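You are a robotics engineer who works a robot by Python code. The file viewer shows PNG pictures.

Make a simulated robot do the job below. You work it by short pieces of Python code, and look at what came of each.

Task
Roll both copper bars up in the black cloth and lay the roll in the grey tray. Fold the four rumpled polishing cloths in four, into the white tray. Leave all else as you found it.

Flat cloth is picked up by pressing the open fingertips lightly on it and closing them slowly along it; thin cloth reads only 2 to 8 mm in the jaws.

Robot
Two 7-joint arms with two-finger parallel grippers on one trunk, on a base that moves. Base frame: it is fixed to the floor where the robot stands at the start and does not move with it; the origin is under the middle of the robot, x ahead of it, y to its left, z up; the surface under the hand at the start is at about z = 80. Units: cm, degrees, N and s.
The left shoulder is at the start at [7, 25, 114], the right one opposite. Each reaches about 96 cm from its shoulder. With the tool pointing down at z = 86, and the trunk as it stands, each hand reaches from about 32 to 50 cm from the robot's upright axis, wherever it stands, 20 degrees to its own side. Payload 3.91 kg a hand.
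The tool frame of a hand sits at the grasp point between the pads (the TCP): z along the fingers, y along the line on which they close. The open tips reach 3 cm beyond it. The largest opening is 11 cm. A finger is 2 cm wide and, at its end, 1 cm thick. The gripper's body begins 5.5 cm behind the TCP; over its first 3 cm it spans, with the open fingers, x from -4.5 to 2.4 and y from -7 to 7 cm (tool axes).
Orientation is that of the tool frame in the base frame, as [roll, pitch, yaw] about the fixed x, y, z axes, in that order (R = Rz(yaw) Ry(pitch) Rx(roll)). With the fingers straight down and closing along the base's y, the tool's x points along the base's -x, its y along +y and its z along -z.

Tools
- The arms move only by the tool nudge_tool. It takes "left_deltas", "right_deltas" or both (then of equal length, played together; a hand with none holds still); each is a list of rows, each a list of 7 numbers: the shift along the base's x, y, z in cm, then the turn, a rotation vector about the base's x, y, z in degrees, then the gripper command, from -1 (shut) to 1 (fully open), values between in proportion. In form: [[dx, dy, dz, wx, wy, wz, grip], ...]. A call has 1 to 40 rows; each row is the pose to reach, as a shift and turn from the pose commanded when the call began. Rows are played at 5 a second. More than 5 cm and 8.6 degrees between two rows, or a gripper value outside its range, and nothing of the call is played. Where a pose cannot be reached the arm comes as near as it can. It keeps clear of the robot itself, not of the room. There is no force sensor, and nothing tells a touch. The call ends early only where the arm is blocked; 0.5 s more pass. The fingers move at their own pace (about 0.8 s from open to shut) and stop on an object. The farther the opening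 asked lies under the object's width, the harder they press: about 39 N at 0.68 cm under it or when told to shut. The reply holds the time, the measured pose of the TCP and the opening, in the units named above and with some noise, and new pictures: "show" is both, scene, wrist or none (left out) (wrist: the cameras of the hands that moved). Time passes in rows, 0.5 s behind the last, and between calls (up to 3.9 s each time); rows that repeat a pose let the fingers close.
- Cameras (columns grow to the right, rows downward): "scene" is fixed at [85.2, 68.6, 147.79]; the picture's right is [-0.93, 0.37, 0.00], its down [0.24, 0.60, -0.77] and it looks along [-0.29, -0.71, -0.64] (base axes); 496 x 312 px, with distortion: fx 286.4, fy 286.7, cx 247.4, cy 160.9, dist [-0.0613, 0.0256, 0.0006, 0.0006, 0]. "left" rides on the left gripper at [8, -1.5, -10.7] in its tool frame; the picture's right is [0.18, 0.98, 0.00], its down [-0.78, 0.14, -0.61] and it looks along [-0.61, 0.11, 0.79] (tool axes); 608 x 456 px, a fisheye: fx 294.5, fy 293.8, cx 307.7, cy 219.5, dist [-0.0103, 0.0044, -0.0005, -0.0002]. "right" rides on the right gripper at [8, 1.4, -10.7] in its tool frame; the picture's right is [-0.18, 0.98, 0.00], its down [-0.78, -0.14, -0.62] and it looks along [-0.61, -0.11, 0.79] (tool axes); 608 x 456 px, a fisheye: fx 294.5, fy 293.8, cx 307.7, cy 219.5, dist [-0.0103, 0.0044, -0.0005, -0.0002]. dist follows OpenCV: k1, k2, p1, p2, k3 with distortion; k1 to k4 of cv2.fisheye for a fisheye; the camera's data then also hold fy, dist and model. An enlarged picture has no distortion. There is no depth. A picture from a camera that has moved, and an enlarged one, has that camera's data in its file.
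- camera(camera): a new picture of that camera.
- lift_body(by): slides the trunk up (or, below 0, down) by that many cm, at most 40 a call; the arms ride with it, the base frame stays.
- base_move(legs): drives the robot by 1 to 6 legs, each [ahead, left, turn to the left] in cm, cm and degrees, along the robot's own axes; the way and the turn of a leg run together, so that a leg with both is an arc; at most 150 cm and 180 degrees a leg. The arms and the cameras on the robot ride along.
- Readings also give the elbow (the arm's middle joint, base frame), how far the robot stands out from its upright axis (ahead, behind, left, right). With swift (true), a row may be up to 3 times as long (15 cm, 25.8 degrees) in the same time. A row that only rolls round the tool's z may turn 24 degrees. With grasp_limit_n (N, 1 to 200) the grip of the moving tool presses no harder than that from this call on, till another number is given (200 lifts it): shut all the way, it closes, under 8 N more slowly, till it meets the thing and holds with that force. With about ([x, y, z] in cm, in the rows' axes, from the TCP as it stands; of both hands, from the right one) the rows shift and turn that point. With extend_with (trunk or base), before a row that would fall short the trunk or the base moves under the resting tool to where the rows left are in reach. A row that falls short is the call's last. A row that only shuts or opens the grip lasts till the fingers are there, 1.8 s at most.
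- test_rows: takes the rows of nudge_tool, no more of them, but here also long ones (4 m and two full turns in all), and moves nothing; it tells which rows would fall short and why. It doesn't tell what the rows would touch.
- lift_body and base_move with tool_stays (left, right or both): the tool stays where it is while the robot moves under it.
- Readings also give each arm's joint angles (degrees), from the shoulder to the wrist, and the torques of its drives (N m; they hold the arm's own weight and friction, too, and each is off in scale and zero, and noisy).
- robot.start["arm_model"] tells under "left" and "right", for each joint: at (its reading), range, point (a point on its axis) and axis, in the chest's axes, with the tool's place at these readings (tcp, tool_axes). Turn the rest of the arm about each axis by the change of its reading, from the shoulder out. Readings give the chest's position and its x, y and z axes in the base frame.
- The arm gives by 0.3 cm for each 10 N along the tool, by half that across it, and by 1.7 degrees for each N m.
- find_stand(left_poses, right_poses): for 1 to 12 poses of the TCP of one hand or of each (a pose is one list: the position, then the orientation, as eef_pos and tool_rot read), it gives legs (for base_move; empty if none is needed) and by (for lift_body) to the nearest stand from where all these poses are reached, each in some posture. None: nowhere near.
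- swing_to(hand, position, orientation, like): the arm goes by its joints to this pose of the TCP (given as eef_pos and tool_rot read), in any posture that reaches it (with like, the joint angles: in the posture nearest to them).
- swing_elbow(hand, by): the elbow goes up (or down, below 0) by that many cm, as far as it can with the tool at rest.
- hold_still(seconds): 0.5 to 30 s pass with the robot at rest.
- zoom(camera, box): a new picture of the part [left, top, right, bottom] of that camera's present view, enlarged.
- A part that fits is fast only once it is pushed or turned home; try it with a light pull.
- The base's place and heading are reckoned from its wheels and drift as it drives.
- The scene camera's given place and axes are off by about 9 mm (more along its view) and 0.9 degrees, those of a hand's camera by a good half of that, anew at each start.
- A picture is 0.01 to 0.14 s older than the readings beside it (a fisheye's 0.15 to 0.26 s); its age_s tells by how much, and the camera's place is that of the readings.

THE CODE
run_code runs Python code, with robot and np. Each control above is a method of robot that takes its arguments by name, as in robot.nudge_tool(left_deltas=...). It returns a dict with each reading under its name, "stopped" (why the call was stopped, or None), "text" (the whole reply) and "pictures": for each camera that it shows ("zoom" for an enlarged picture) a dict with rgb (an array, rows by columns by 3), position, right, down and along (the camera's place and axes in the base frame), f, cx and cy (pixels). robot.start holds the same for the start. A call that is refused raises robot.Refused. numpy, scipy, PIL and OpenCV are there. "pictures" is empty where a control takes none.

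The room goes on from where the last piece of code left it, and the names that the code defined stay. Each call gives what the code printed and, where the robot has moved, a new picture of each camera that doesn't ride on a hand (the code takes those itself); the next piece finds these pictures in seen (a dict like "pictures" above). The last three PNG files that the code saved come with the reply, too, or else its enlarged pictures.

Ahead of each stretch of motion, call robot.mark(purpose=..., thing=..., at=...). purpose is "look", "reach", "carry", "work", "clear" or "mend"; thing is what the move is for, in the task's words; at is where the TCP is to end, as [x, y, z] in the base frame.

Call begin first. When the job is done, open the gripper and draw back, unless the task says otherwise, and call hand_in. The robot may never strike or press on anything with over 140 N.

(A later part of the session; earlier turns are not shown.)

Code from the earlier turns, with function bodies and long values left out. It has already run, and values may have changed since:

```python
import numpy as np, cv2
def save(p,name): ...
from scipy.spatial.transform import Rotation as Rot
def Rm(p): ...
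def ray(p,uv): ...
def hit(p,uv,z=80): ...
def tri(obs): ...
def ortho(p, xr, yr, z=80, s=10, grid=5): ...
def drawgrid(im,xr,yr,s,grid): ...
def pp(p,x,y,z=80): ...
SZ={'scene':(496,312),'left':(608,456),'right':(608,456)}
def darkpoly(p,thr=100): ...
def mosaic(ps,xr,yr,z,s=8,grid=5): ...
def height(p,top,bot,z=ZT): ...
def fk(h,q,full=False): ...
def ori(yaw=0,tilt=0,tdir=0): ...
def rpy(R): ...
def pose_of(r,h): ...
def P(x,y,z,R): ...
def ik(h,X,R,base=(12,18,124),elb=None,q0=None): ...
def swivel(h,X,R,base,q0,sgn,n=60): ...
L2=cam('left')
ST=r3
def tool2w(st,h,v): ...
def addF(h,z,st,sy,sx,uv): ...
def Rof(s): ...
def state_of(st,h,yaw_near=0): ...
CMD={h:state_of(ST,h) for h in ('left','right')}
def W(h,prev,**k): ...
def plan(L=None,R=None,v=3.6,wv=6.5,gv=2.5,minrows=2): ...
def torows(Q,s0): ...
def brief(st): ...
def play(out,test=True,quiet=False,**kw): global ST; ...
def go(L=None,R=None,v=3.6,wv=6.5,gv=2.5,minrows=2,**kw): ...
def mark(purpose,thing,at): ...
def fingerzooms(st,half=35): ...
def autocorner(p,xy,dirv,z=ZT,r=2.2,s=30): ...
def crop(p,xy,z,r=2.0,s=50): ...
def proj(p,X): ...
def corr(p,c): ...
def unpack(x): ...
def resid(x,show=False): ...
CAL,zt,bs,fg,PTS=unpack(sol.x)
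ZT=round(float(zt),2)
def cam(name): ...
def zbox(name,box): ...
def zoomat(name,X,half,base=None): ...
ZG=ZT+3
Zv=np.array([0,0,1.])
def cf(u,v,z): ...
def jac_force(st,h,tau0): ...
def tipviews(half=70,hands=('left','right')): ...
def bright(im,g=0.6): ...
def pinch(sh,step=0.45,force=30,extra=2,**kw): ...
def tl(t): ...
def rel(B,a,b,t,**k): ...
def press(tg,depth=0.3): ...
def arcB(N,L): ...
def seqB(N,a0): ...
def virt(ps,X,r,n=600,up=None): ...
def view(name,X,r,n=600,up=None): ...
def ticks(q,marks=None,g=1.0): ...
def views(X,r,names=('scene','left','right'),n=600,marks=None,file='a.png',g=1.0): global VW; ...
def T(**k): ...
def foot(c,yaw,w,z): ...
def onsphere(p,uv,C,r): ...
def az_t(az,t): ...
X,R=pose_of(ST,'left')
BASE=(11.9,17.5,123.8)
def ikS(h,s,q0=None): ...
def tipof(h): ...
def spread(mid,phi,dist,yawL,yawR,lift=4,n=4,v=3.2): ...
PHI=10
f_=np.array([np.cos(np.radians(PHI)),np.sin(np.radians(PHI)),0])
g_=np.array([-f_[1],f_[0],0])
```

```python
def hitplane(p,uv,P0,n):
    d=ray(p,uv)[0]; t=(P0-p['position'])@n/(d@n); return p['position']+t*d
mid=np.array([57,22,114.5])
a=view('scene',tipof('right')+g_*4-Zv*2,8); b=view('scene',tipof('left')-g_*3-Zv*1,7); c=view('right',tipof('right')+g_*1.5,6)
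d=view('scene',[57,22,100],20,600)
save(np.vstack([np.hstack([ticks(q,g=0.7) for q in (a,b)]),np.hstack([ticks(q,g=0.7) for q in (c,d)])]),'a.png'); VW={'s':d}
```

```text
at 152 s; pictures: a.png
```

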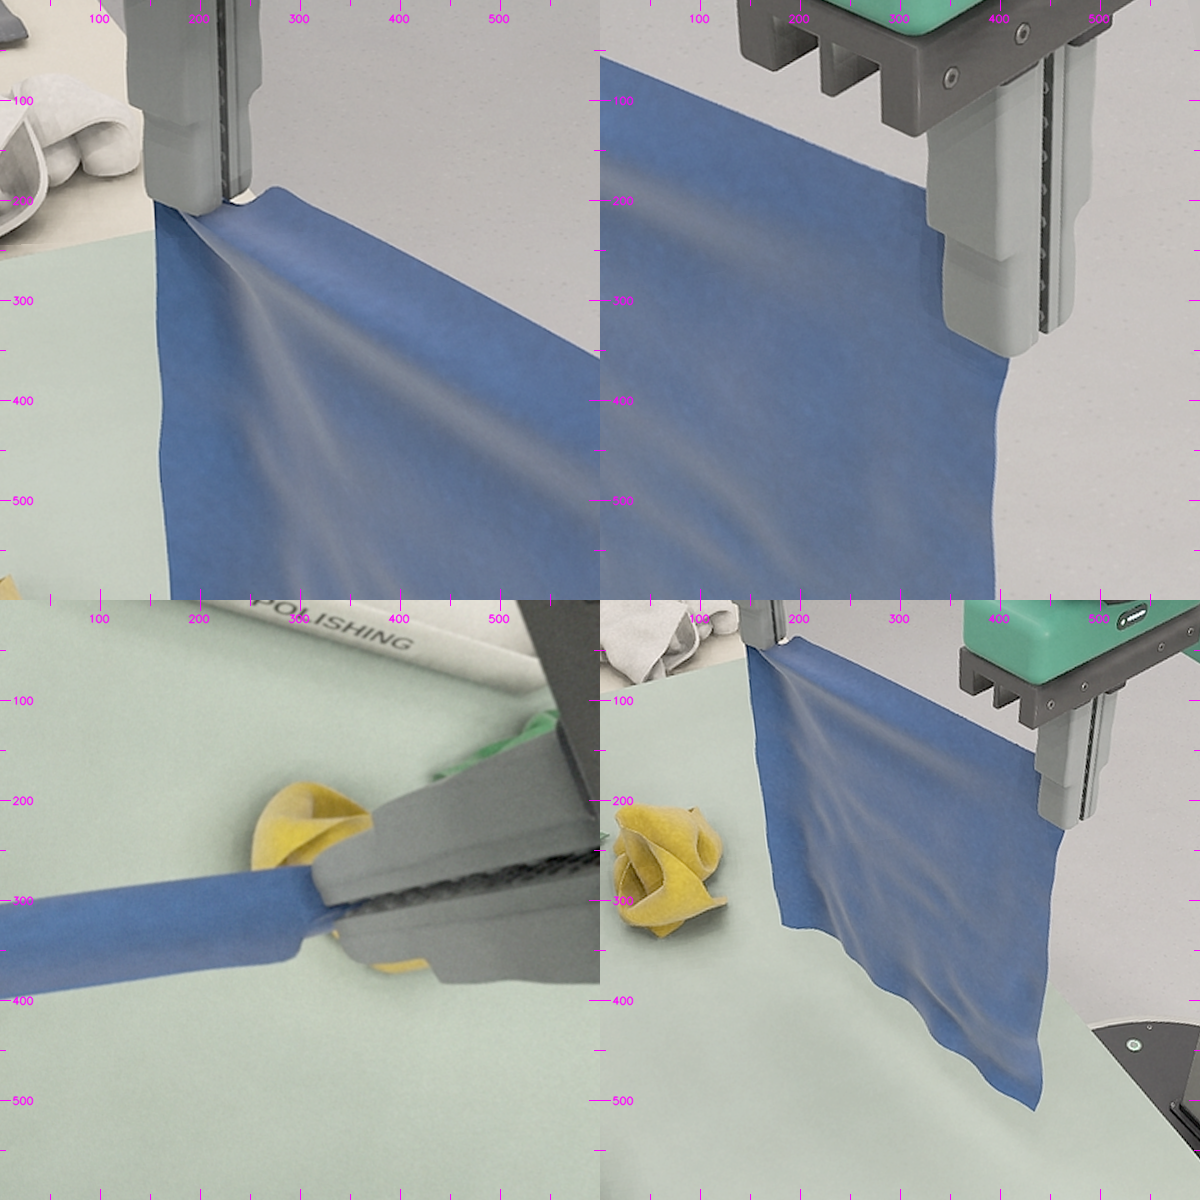

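```python
for uv in ((182,325),(435,510),(300,398)): 
    p_=hitplane(VW['s'],uv,mid,f_); print(np.round(p_,1),round((p_-mid)@g_,1))
def two(mid,a,z,dist,t=0,dzL=0,dzR=0,**k):
    m=np.array([mid[0],mid[1],z])+a*f_
    return dict(tip=m+g_*dist/2+Zv*dzL,**az_t(PHI,t),**k),dict(tip=m-g_*dist/2+Zv*dzR,**az_t(PHI,t),**k)
def gotwo(ws,**k): return go(L=[w[0] for w in ws],R=[w[1] for w in ws],**k)
mark('work','blue polishing cloth',[70,37,101])
gotwo([two(mid,0.8,112.5,25.1),two(mid,4,109,25.1),two(mid,10,103.5,25.1),two(mid,16,98,25.1)],v=2.0)
VW={'s':view('scene',[64,23,88],20,800)}
save(np.hstack([ticks(VW['s'],g=0.8),cv2.resize(ortho(VW['s'],(45,85),(2,42),ZT+.1,s=20),(800,800))]),'a.png')
```

```text
[59.6  7.5 87.5] -14.7
[54.7 35.2 90.6] 13.4
[57.  22.  90.5] -0.0
rows 13
L at [70.45, 37.27, 101.04, -80.2, 0.08, 0.12, 0.16] err [-0.13, 0.13, 0.04, -0.2, 0.08, 0.12] q [96, 42, -103, 103, 92, -80, -20] elb [50, 68, 126]
R at [74.95, 12.4, 100.95, -65.0, -0.08, 0.18, 0.16] err [0.01, -0.02, -0.05, -0.0, -0.08, 0.18] q [95, 20, -103, 86, 96, -79, 129] elb [57, -20, 127]
t 155.0 stopped None chest z 123.65
at 155 s; pictures: scene, a.png
```

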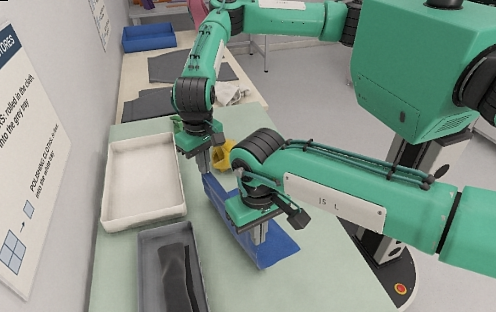

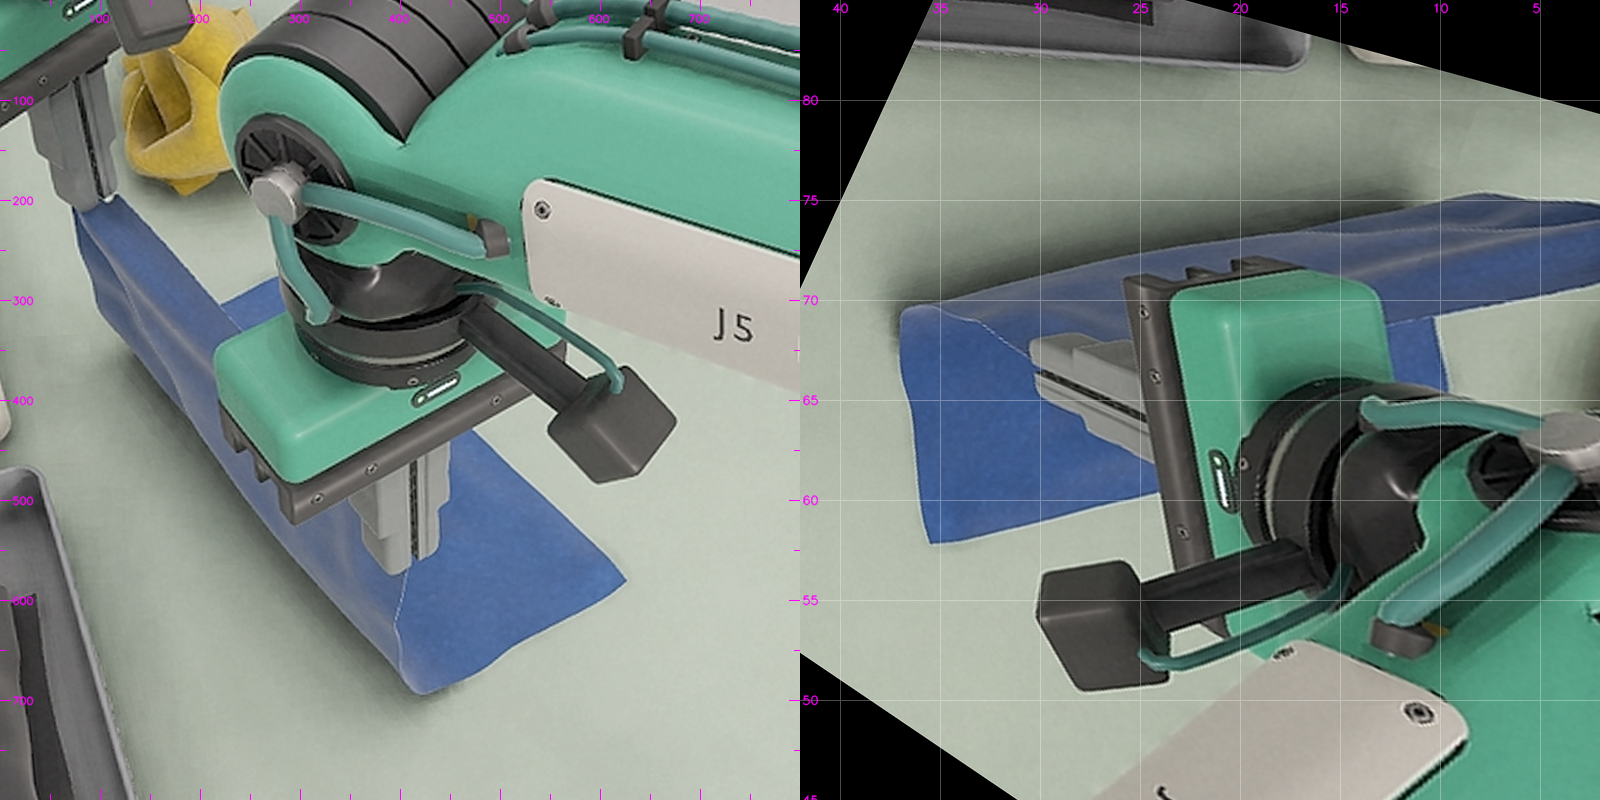

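```python
def top(h,xr,yr,z=None,s=20,grid=2):
    z=ZT+0.1 if z is None else z
    b=cam(h); ps=[b]; W_,H=SZ[h]
    nx=max(1,int(round((xr[1]-xr[0])/16))); ny=max(1,int(round((yr[1]-yr[0])/16)))
    for i in range(nx):
        for j in range(ny):
            X=np.array([xr[0]+(i+.5)*(xr[1]-xr[0])/nx,yr[0]+(j+.5)*(yr[1]-yr[0])/ny,z]); u=proj(b,X)
            if not(-60<u[0]<W_+60 and -90<u[1]<H): continue
            half=min(150,b['f']*np.arctan(13/np.linalg.norm(X-b['position']))); hh=half*(0.63 if h=='scene' else 1)
            if h=='scene': half*=1.25; hh*=1.25
            cx=np.clip(u[0],half,W_-half); cy=np.clip(u[1],hh*(1 if h=='scene' else .5),H-hh)
            ps.append(zbox(h,[round(v) for v in (cx-half,max(0,cy-hh),cx+half,cy+hh)]))
    global LASTTOP; LASTTOP=ps
    return mosaic(ps,xr,yr,z,s,grid)
save(bright(np.hstack([top('left',(50,80),(14,44)),top('right',(50,80),(0,30))]),0.8),'a.png')
```

```text
at 155 s; pictures: a.png
```

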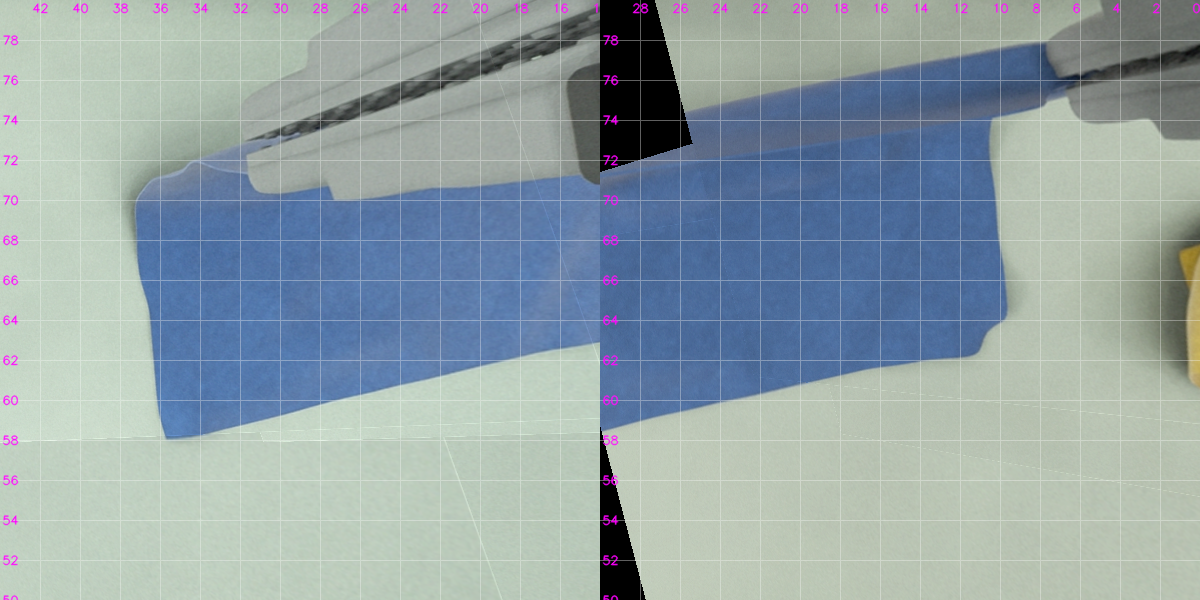

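```python
def foldover(FL,FR,tilt=45,h=1.4,rad=11.5):
    Ls=[];Rs=[]
    for F,o,zt in ((FL,Ls,84.8),(FR,Rs,85.12)):
        F=np.array([F[0],F[1],zt])
        for a,z,t in ((rad*0.66,rad*0.88,0.3),(rad*0.28,rad*0.56,0.65),(rad*0.06,3.0,0.93)):
            o.append(dict(tip=F+a*f_+z*Zv,**az_t(PHI,tilt*t)))
        o.append(dict(tip=F+h*Zv,**az_t(PHI,tilt),v=1))
    return go(L=Ls,R=Rs,v=2.2)
FL=np.array([58.1,35.7,0])+2.1*f_-0.6*g_; FR=np.array([62.6,9.0,0])+2.05*f_+1.75*g_
mark('work','blue polishing cloth',[FL[0],FL[1],89])
foldover(FL,FR)
save(bright(np.hstack([top('left',(52,76),(22,42),s=25),top('right',(52,78),(2,22),s=25)[:600]]),0.8),'a.png')
views([66,23,86],18,names=('scene',),n=800,file='b.png',g=0.8);
```

```text
rows 11
L at [58.1, 35.24, 88.41, -80.2, 44.15, 7.63, 0.16] err [-0.08, 0.13, 0.09, -0.2, -0.17, -0.19] q [79, 40, -122, 132, 14, -89, 30] elb [50, 66, 117]
R at [62.15, 10.62, 88.62, -65.01, 44.33, 7.75, 0.16] err [-0.08, -0.09, -0.02, -0.01, 0.01, -0.07] q [70, 33, -107, 124, 13, -79, 172] elb [51, -28, 111]
t 158.4 stopped None chest z 123.83
at 158 s; pictures: scene, a.png, b.png
```

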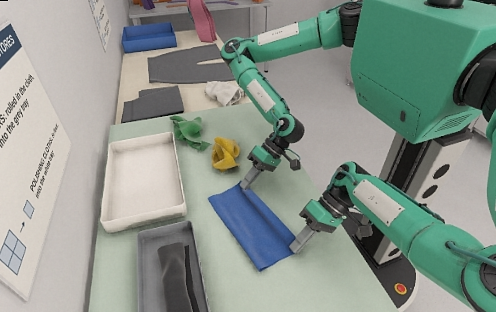

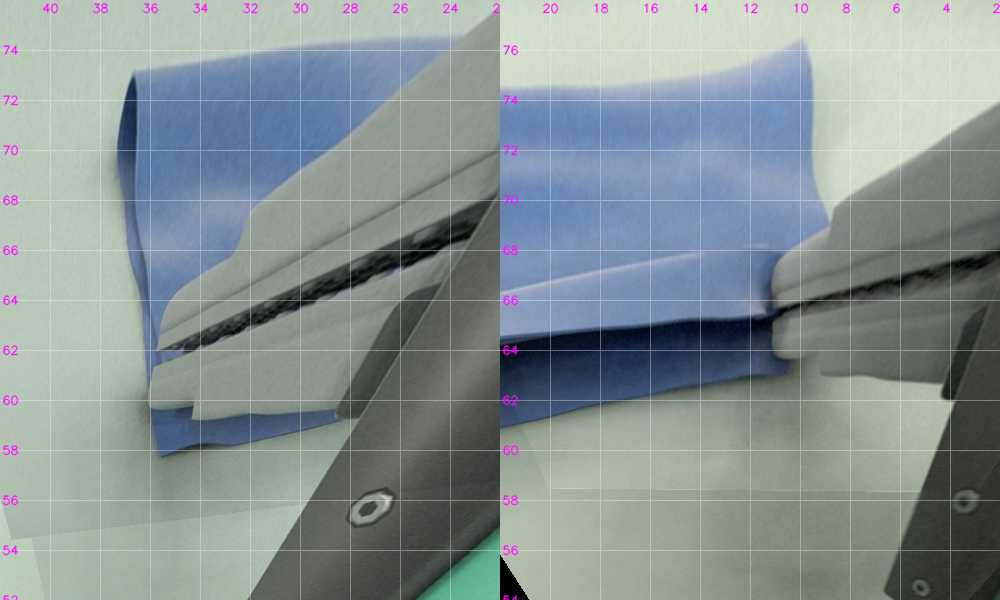

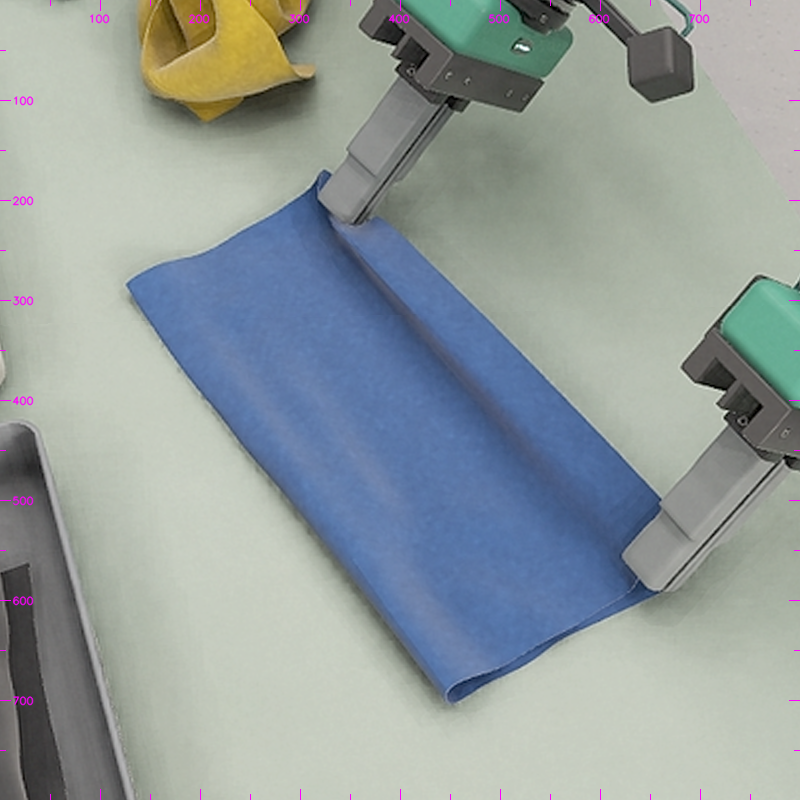

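```python
def slipout(): 
    o={}
    for h in ('left','right'):
        t=tipof(h); o[h]=[dict(tip=t-0.7*f_+0.1*Zv,w=1.3,n=2),dict(tip=t-3.8*f_+0.6*Zv,v=1.3),dict(tip=t-5*f_+4*Zv,**az_t(PHI,32),v=2)]
    return o
o=slipout()
WAITL=dict(p=[60,47,104],yaw=-90,tx=0,ty=-45,w=4)
mark('clear','blue polishing cloth',[66,23,ZG+8])
go(L=o['left']+[dict(p=[56,43,100],tx=12,ty=-20,w=3),WAITL],R=o['right']+[dict(p=[61,15,97],yaw=-30,**az_t(PHI,15),w=3),dict(p=[66.5,23,ZG+9],yaw=PHI,tx=0,ty=0,w=5.2)],wv=7.5)
save(bright(np.hstack([top('right',(52,82),(4,42),s=20),top('scene',(52,82),(4,42),s=20)]),0.8),'a.png')
```

```text
rows 21
L at [59.84, 47.17, 104.03, -89.94, -0.03, -45.0, 3.96] err [-0.16, 0.17, 0.03, 0.06, -0.03, -0.0] q [90, 78, -100, 115, 127, -58, -68] elb [29, 81, 124]
R at [66.46, 23.02, 96.94, 10.1, -0.02, 0.1, 5.16] err [-0.04, 0.02, -0.02, 0.1, -0.02, 0.1] q [76, 11, -84, 92, 76, -94, 69] elb [57, -13, 114]
t 164.0 stopped None chest z 123.78
at 164 s; pictures: scene, a.png
```

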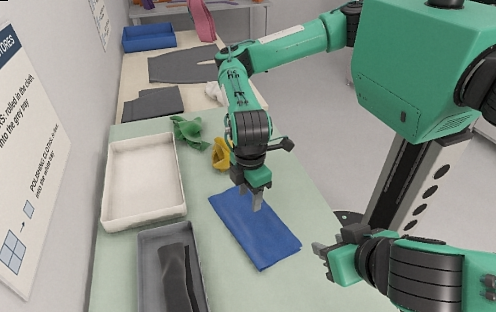

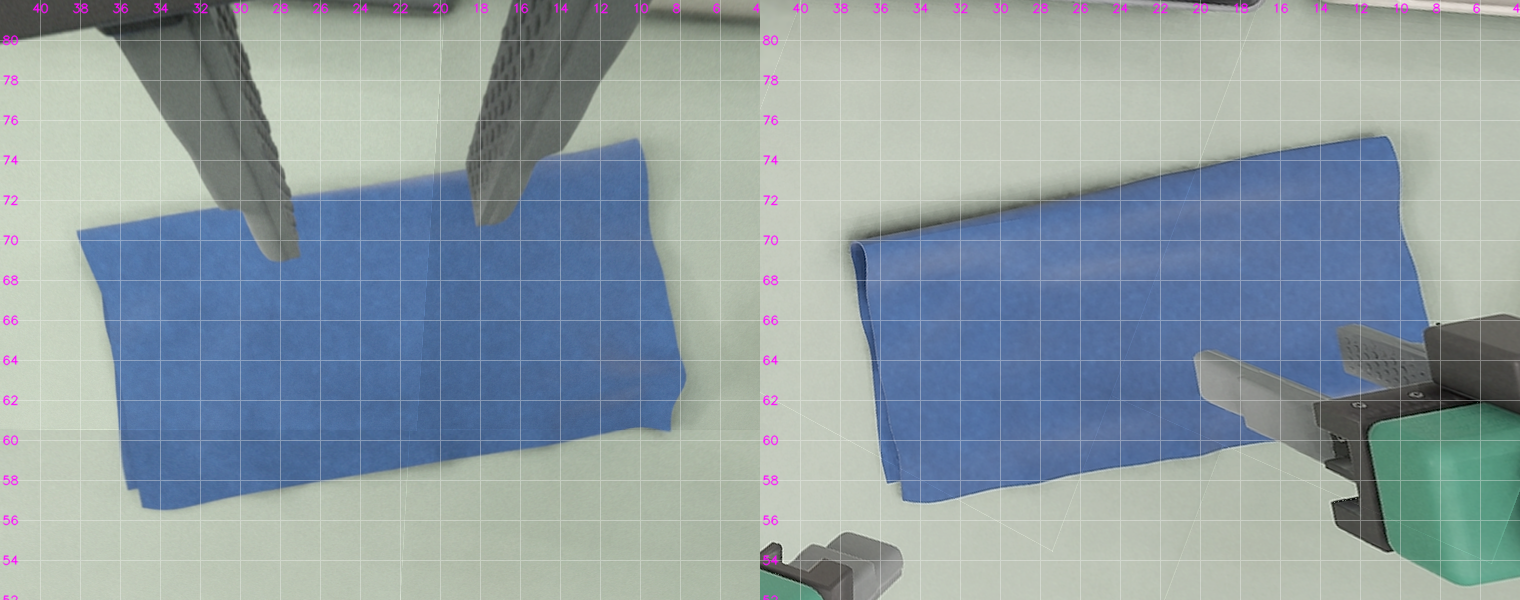

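```python
mark('reach','blue polishing cloth',[66.1,22.8,ZG])
press({'right':dict(x=66.1,y=22.8,z=88.3,yaw=8.5)},depth=0.35)
a=tipviews(110,('right',))
mark('work','blue polishing cloth',[66.1,22.8,ZG])
pinch({'right':np.zeros(3)},step=0.45)
save(bright(np.hstack([a,tipviews(110,('right',))]),0.8),'a.png')
views([66,23,86],17,names=('scene','left'),n=700,file='b.png',g=0.8);
```

```text
contact z {'right': 88.23} give {'right': np.float64(0.28)} adjusted 0
rows 13
L at [59.82, 47.1, 104.04, -89.9, 0.08, -44.9, 3.96] err [-0.18, 0.1, 0.04, 0.1, 0.08, 0.1] q [90, 78, -100, 115, 127, -58, -68] elb [29, 81, 124]
R at [66.07, 22.95, 88.36, 8.4, -0.1, -0.01, 0.24] err [-0.03, 0.15, 0.41, -0.1, -0.1, -0.01] q [70, 10, -88, 88, 70, -87, 69] elb [56, -13, 110]
t 169.4 stopped None chest z 123.73
at 169 s; pictures: scene, a.png, b.png
```

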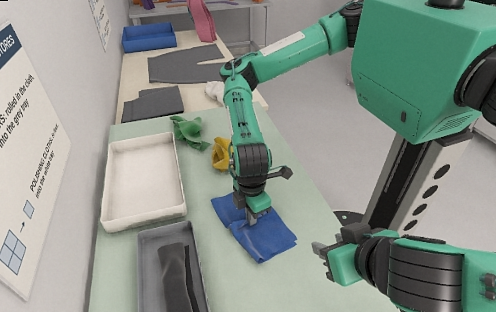

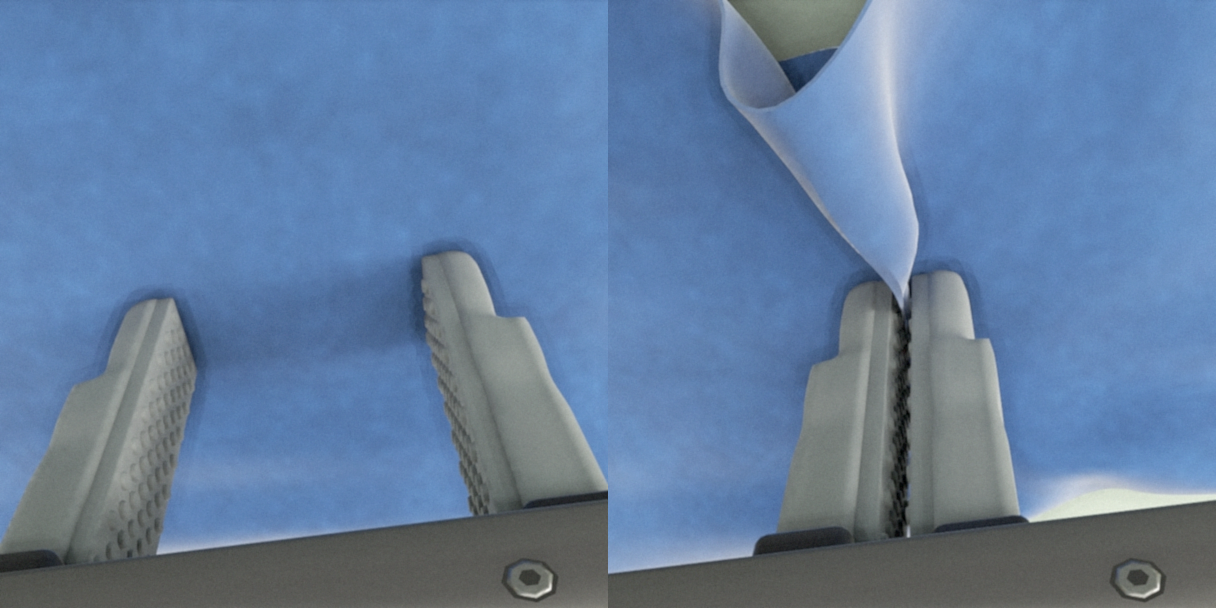

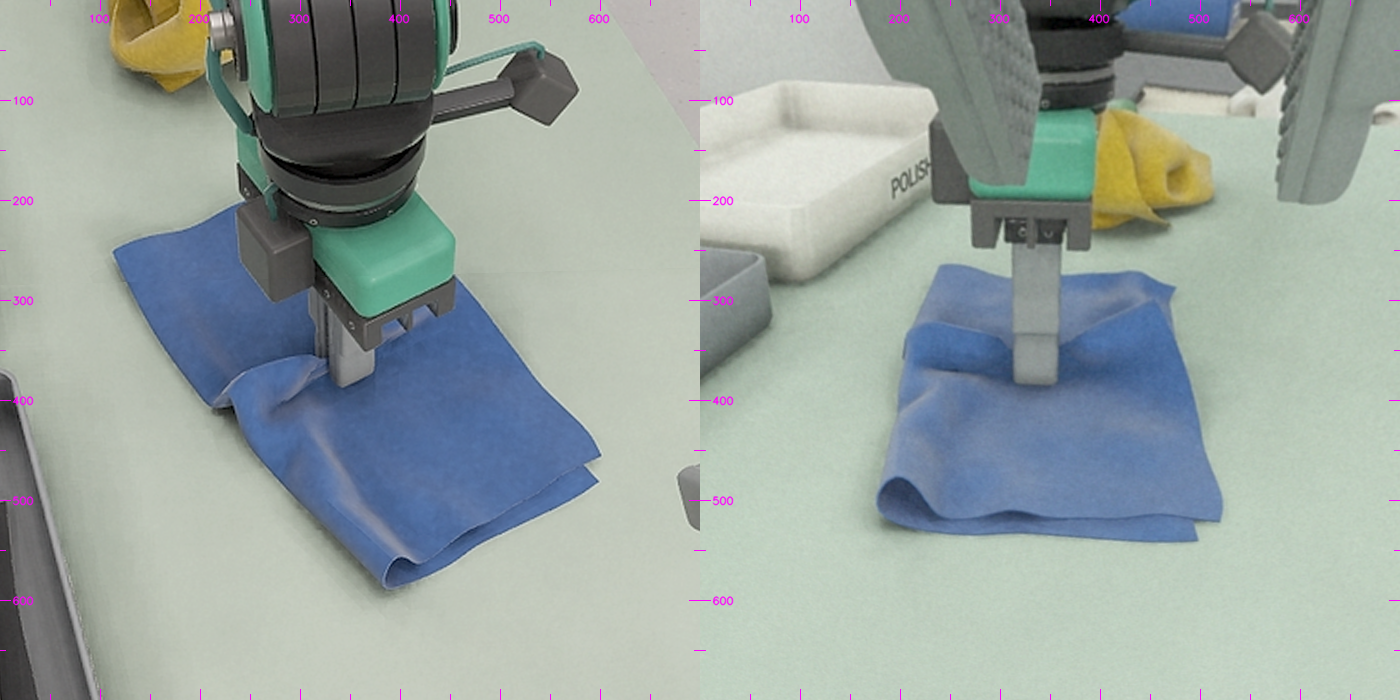

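```python
save(bright(np.hstack([top('scene',(52,82),(4,42),s=20),top('right',(52,82),(4,42),s=20)]),0.8),'a.png')
a=view('right',[60.5,22,86.5],4.5,700,up=[1,0,0]); b=view('scene',[71,23,86],5,700)
save(np.hstack([ticks(a,g=0.6),ticks(b,g=0.6)]),'b.png')
```

```text
at 169 s; pictures: a.png, b.png
```

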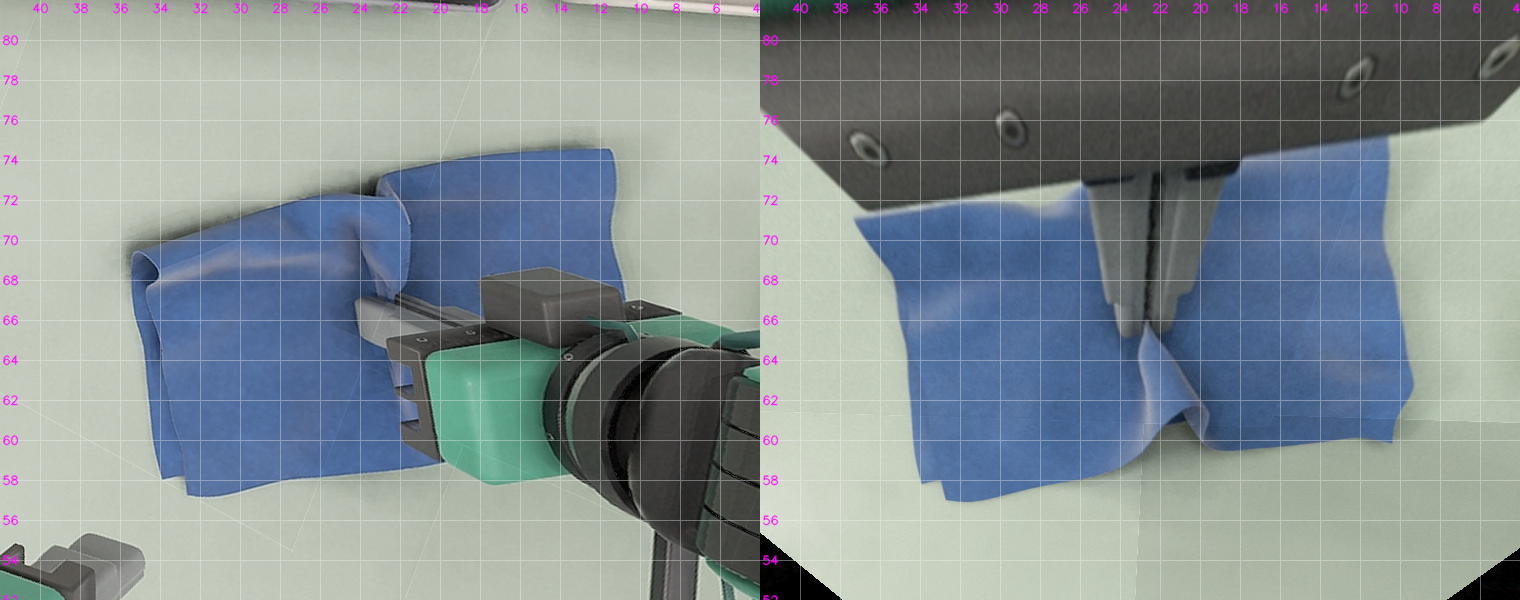

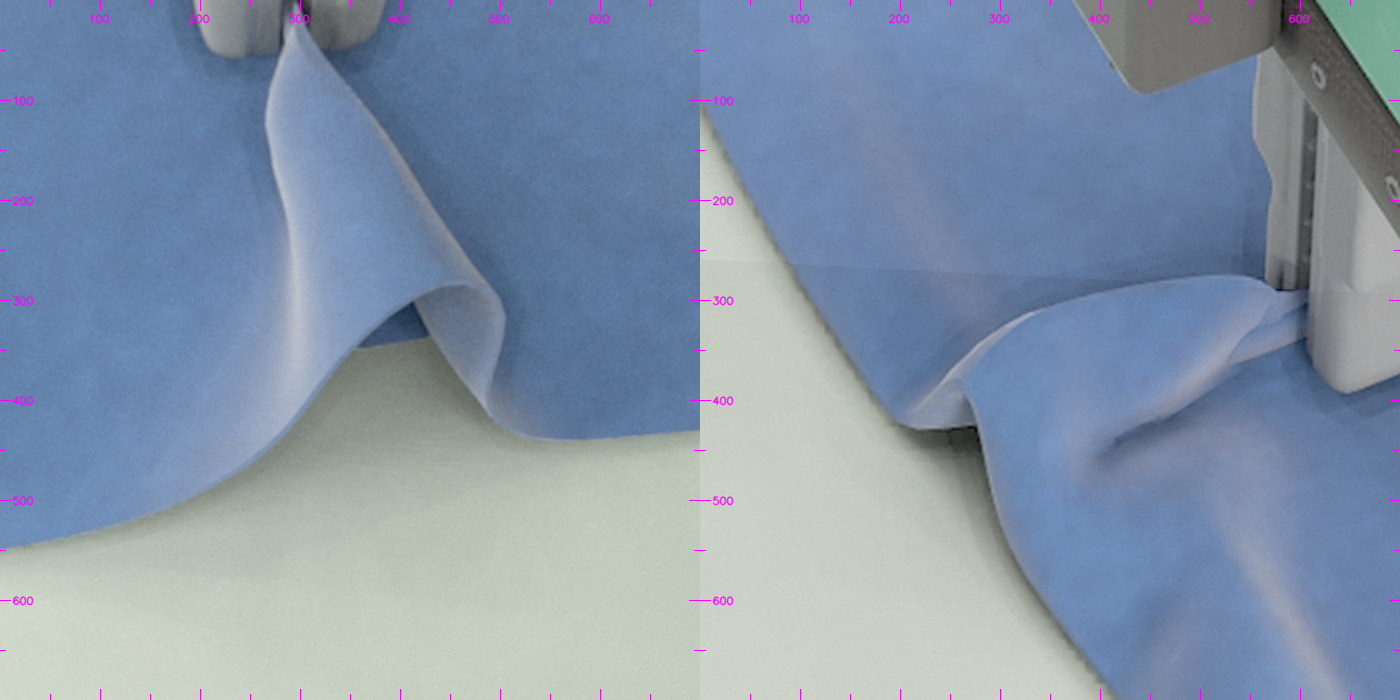

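```python
mark('work','blue polishing cloth',[66.1,22.8,ZG+15])
go(R=[dict(z=ZG+5)],v=1.5,quiet=True)
VW={'r':view('right',[61.5,22.5,88],7,600,up=[1,0,0]),'s':view('scene',[66,23,88],12,600),'l':view('left',[66,23,88],11,600)}
save(np.hstack([ticks(q,g=0.7) for q in VW.values()]),'a.png'); print(ST['right_gripper_width'])
```

```text
0.24
at 171 s; pictures: scene, a.png
```

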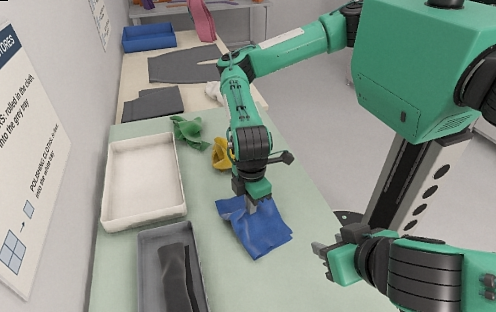

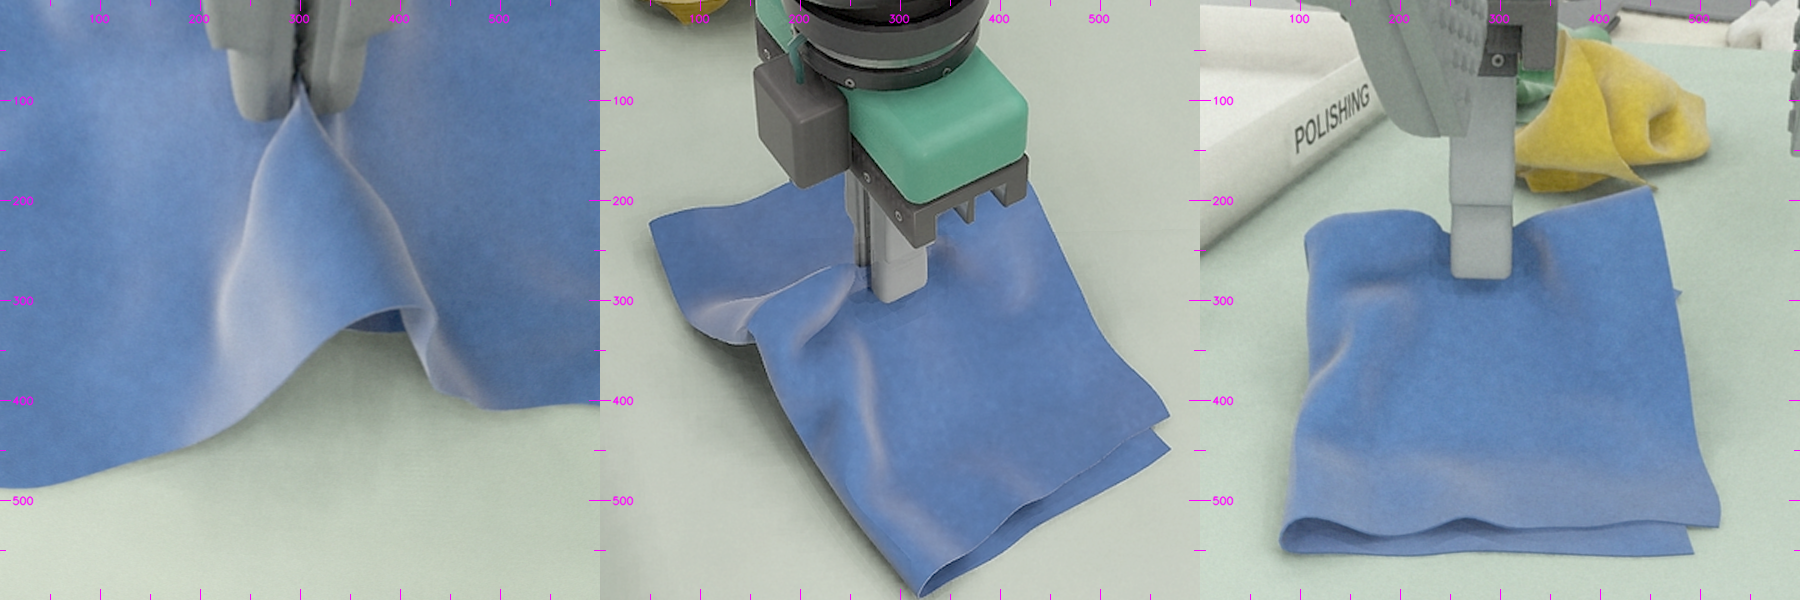

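```python
go(R=[dict(z=ZG+11),dict(z=ZG+15.5,v=2)],v=2.2,quiet=True)
VW={'r':view('right',[63,22.5,95],9,600,up=[1,0,0]),'s':view('scene',[66,23,94],12,600),'l':view('left',[66,23,94],11,600)}
save(np.hstack([ticks(q,g=0.7) for q in VW.values()]),'a.png'); print(ST['right_gripper_width'])
```

```text
0.24
at 174 s; pictures: scene, a.png
```

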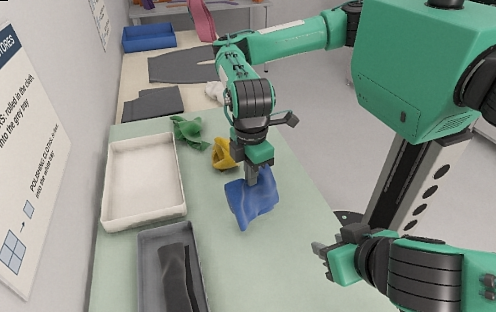

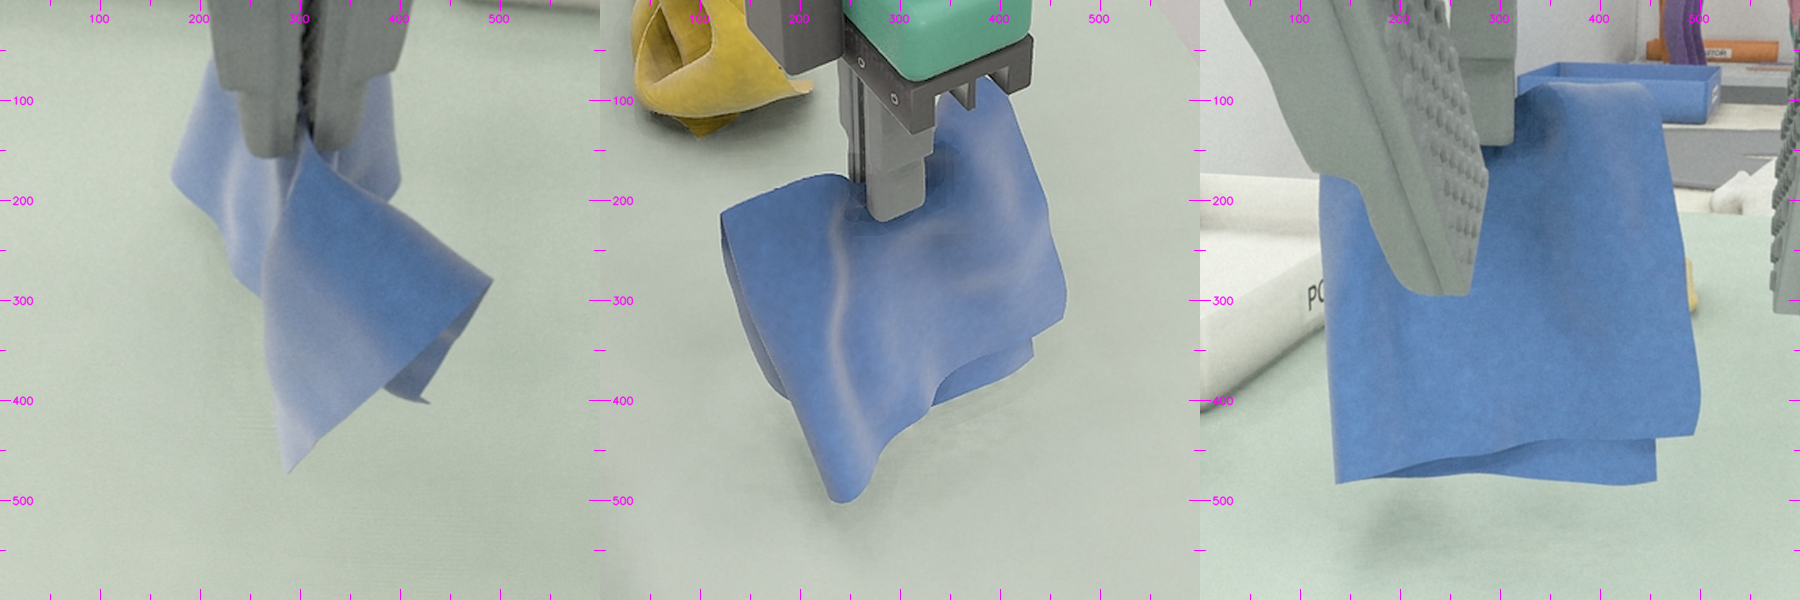

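```python
l2=corr(L2,CAL['left']); 
for zz,fn in ((89.8,'a.png'),(85.3,'b.png')):
    save(np.hstack([top('scene',(74,108),(-30,20),z=zz,s=14),ortho(l2,(74,108),(-30,20),zz,s=14,grid=2)]),fn)
```

```text
at 174 s; pictures: a.png, b.png
```

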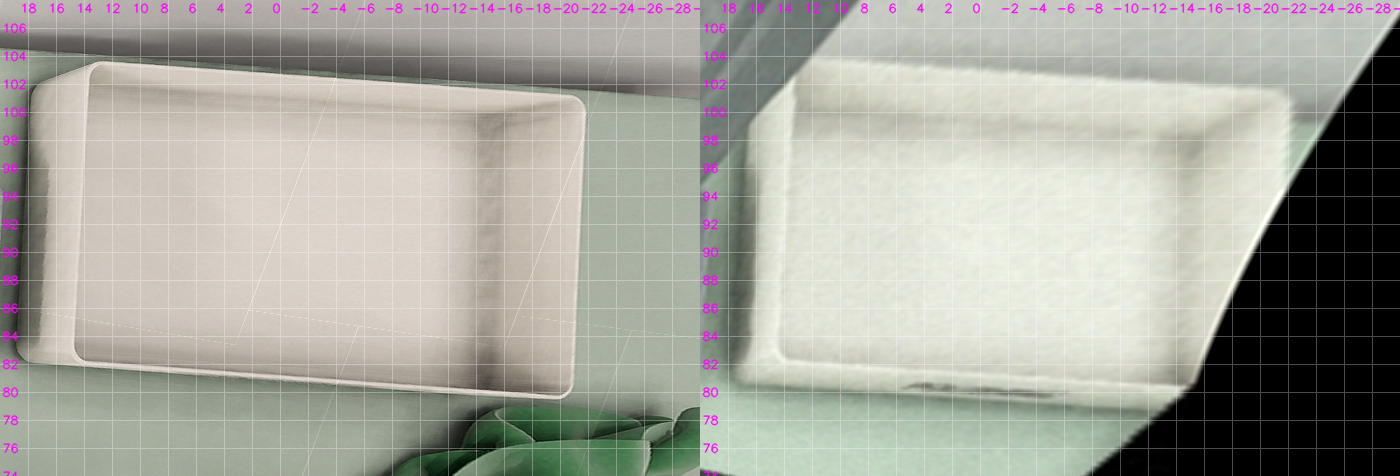

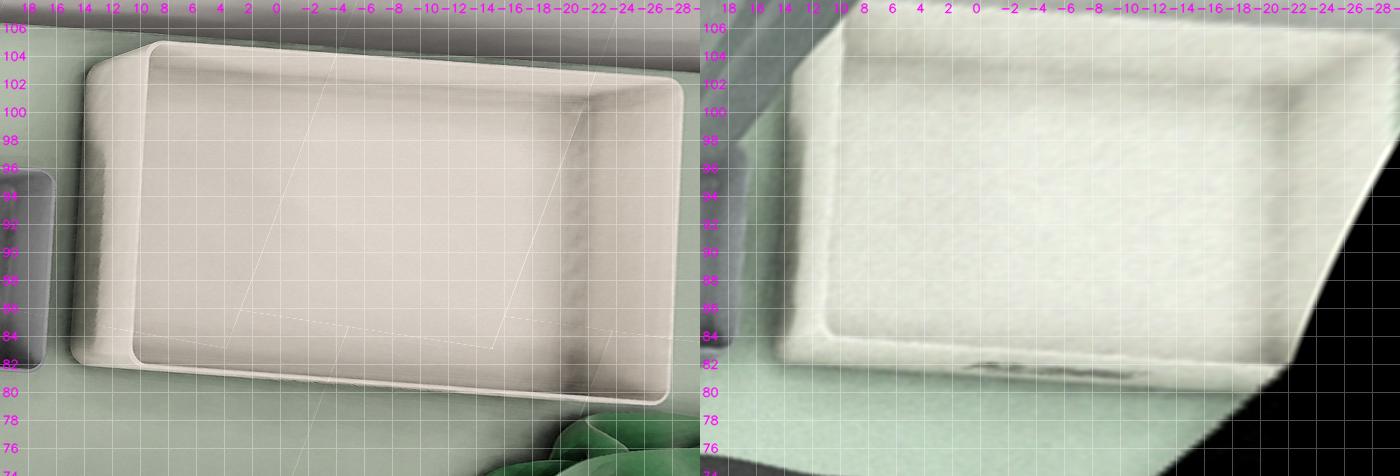

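```python
TC=np.array([91.6,-3.7,0]); a_=np.radians(-4); TU=np.array([np.cos(a_),np.sin(a_),0]); TV=np.array([-np.sin(a_),np.cos(a_),0])
def tr(u,w,z): return TC+u*TU+w*TV+z*Zv
def trt(tu,tw): t=tu*TU+tw*TV; return dict(tx=t[0],ty=t[1])
mark('carry','blue polishing cloth',tr(-1.2,0,89.5))
wp=[dict(tip=[76,21,103.5],yaw=2),dict(tip=tr(-3,23,103.8),yaw=-4,**trt(4,8)),dict(tip=tr(-1.2,18.3,101.3),**trt(4,15),v=2),dict(tip=tr(-1.2,13.3,98),**trt(4,22),v=2),dict(tip=tr(-1.2,7.5,92.3),**trt(4,33),v=2),dict(tip=tr(-1.2,2.2,87.4),**trt(4,43),v=1.6)]
go(R=wp,v=3)
VW={'r':view('right',tr(-1.2,7,86),12,700,up=[1,0,0]),'s':view('scene',tr(-1.2,7,86),13,700)}
save(np.hstack([ticks(q,g=0.9) for q in VW.values()]),'a.png')
```

```text
rows 25
L at [59.88, 47.08, 104.03, -89.94, -0.03, -44.9, 3.96] err [-0.12, 0.08, 0.03, 0.06, -0.03, 0.1] q [90, 78, -100, 115, 127, -58, -68] elb [29, 81, 124]
R at [90.26, -3.5, 89.56, -4.05, 7.08, 42.44, 0.24] err [0.04, -0.05, -0.03, -0.05, 0.09, -0.17] q [61, 26, -56, 47, 99, -71, 9] elb [52, -24, 107]
t 179.8 stopped None chest z 123.8
at 180 s; pictures: scene, a.png
```

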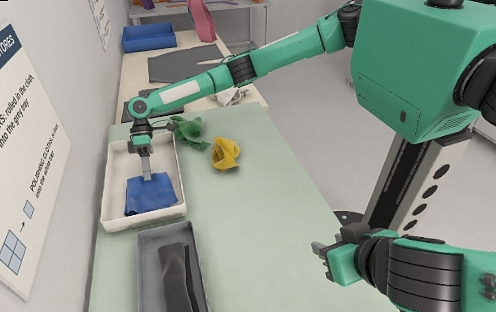

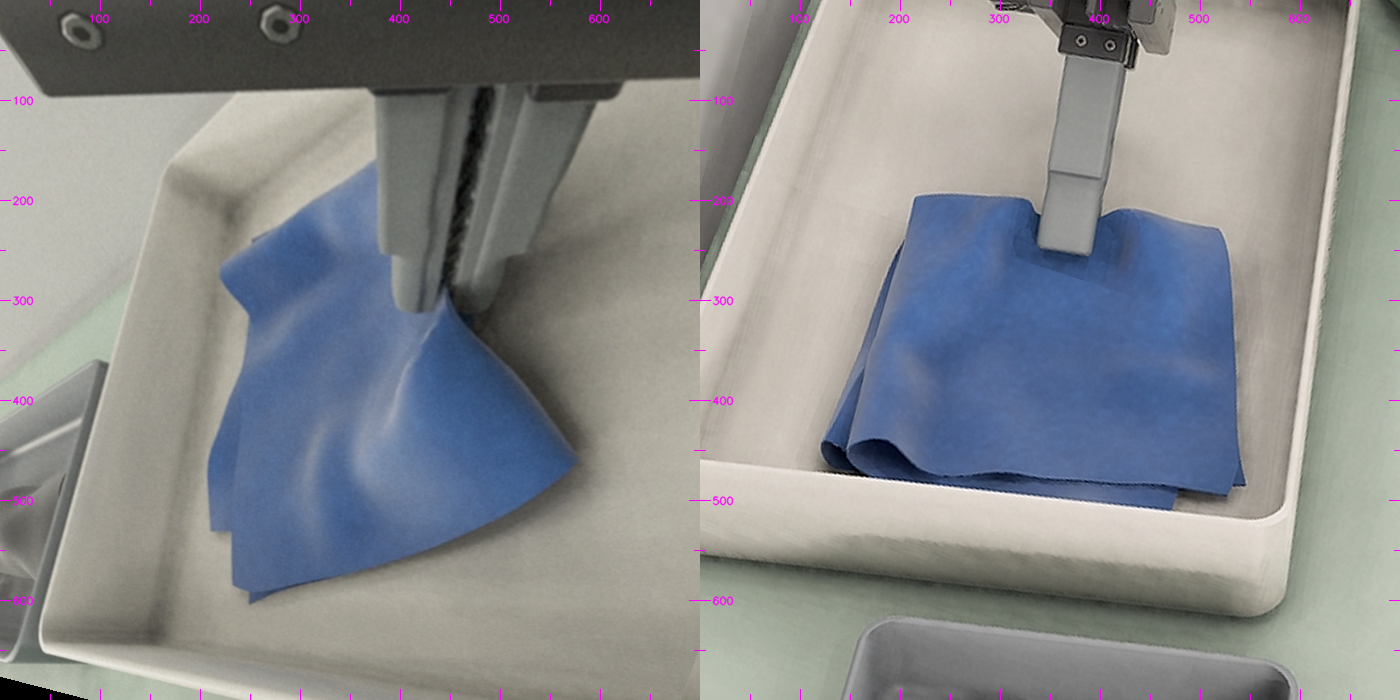

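```python
mark('clear','blue polishing cloth',[72,-14,ZG+14])
t=tipof('right')
go(R=[dict(tip=t-0.3*TV-0.3*Zv,w=1.7,n=2),dict(tip=t-4*TV+0.2*Zv,v=1.3),dict(tip=t-5*TV+4.5*Zv,**trt(4,30),v=2),dict(p=[87,-6,101],tx=3,ty=8,w=3.2)],quiet=True)
a=top('right',(78,106),(-12,16),z=85.8,s=22)
mark('reach','green polishing cloth',[70,-17,ZG])
go(R=[dict(p=[70,-19,102],tx=0,ty=0,yaw=0)])
b=top('scene',(78,106),(-12,16),z=85.8,s=22)
save(np.hstack([a,b]),'a.png')
VW={'r':view('right',[73,-24,87],14,800,up=[1,0,0]),'s':view('scene',[73,-24,87],12,800)}
save(np.hstack([ticks(q,g=0.9) for q in VW.values()]),'b.png')
```

```text
rows 8
L at [59.87, 47.04, 104.04, -89.94, -0.03, -44.9, 3.96] err [-0.13, 0.04, 0.04, 0.06, -0.03, 0.1] q [90, 78, -100, 115, 127, -58, -68] elb [29, 81, 123]
R at [70.03, -19.07, 101.96, -0.2, -0.1, 0.2, 3.16] err [0.03, -0.07, -0.04, -0.2, -0.1, 0.2] q [74, 60, -72, 101, 83, -95, 40] elb [40, -41, 118]
t 184.6 stopped None chest z 123.81
at 185 s; pictures: scene, a.png, b.png
```

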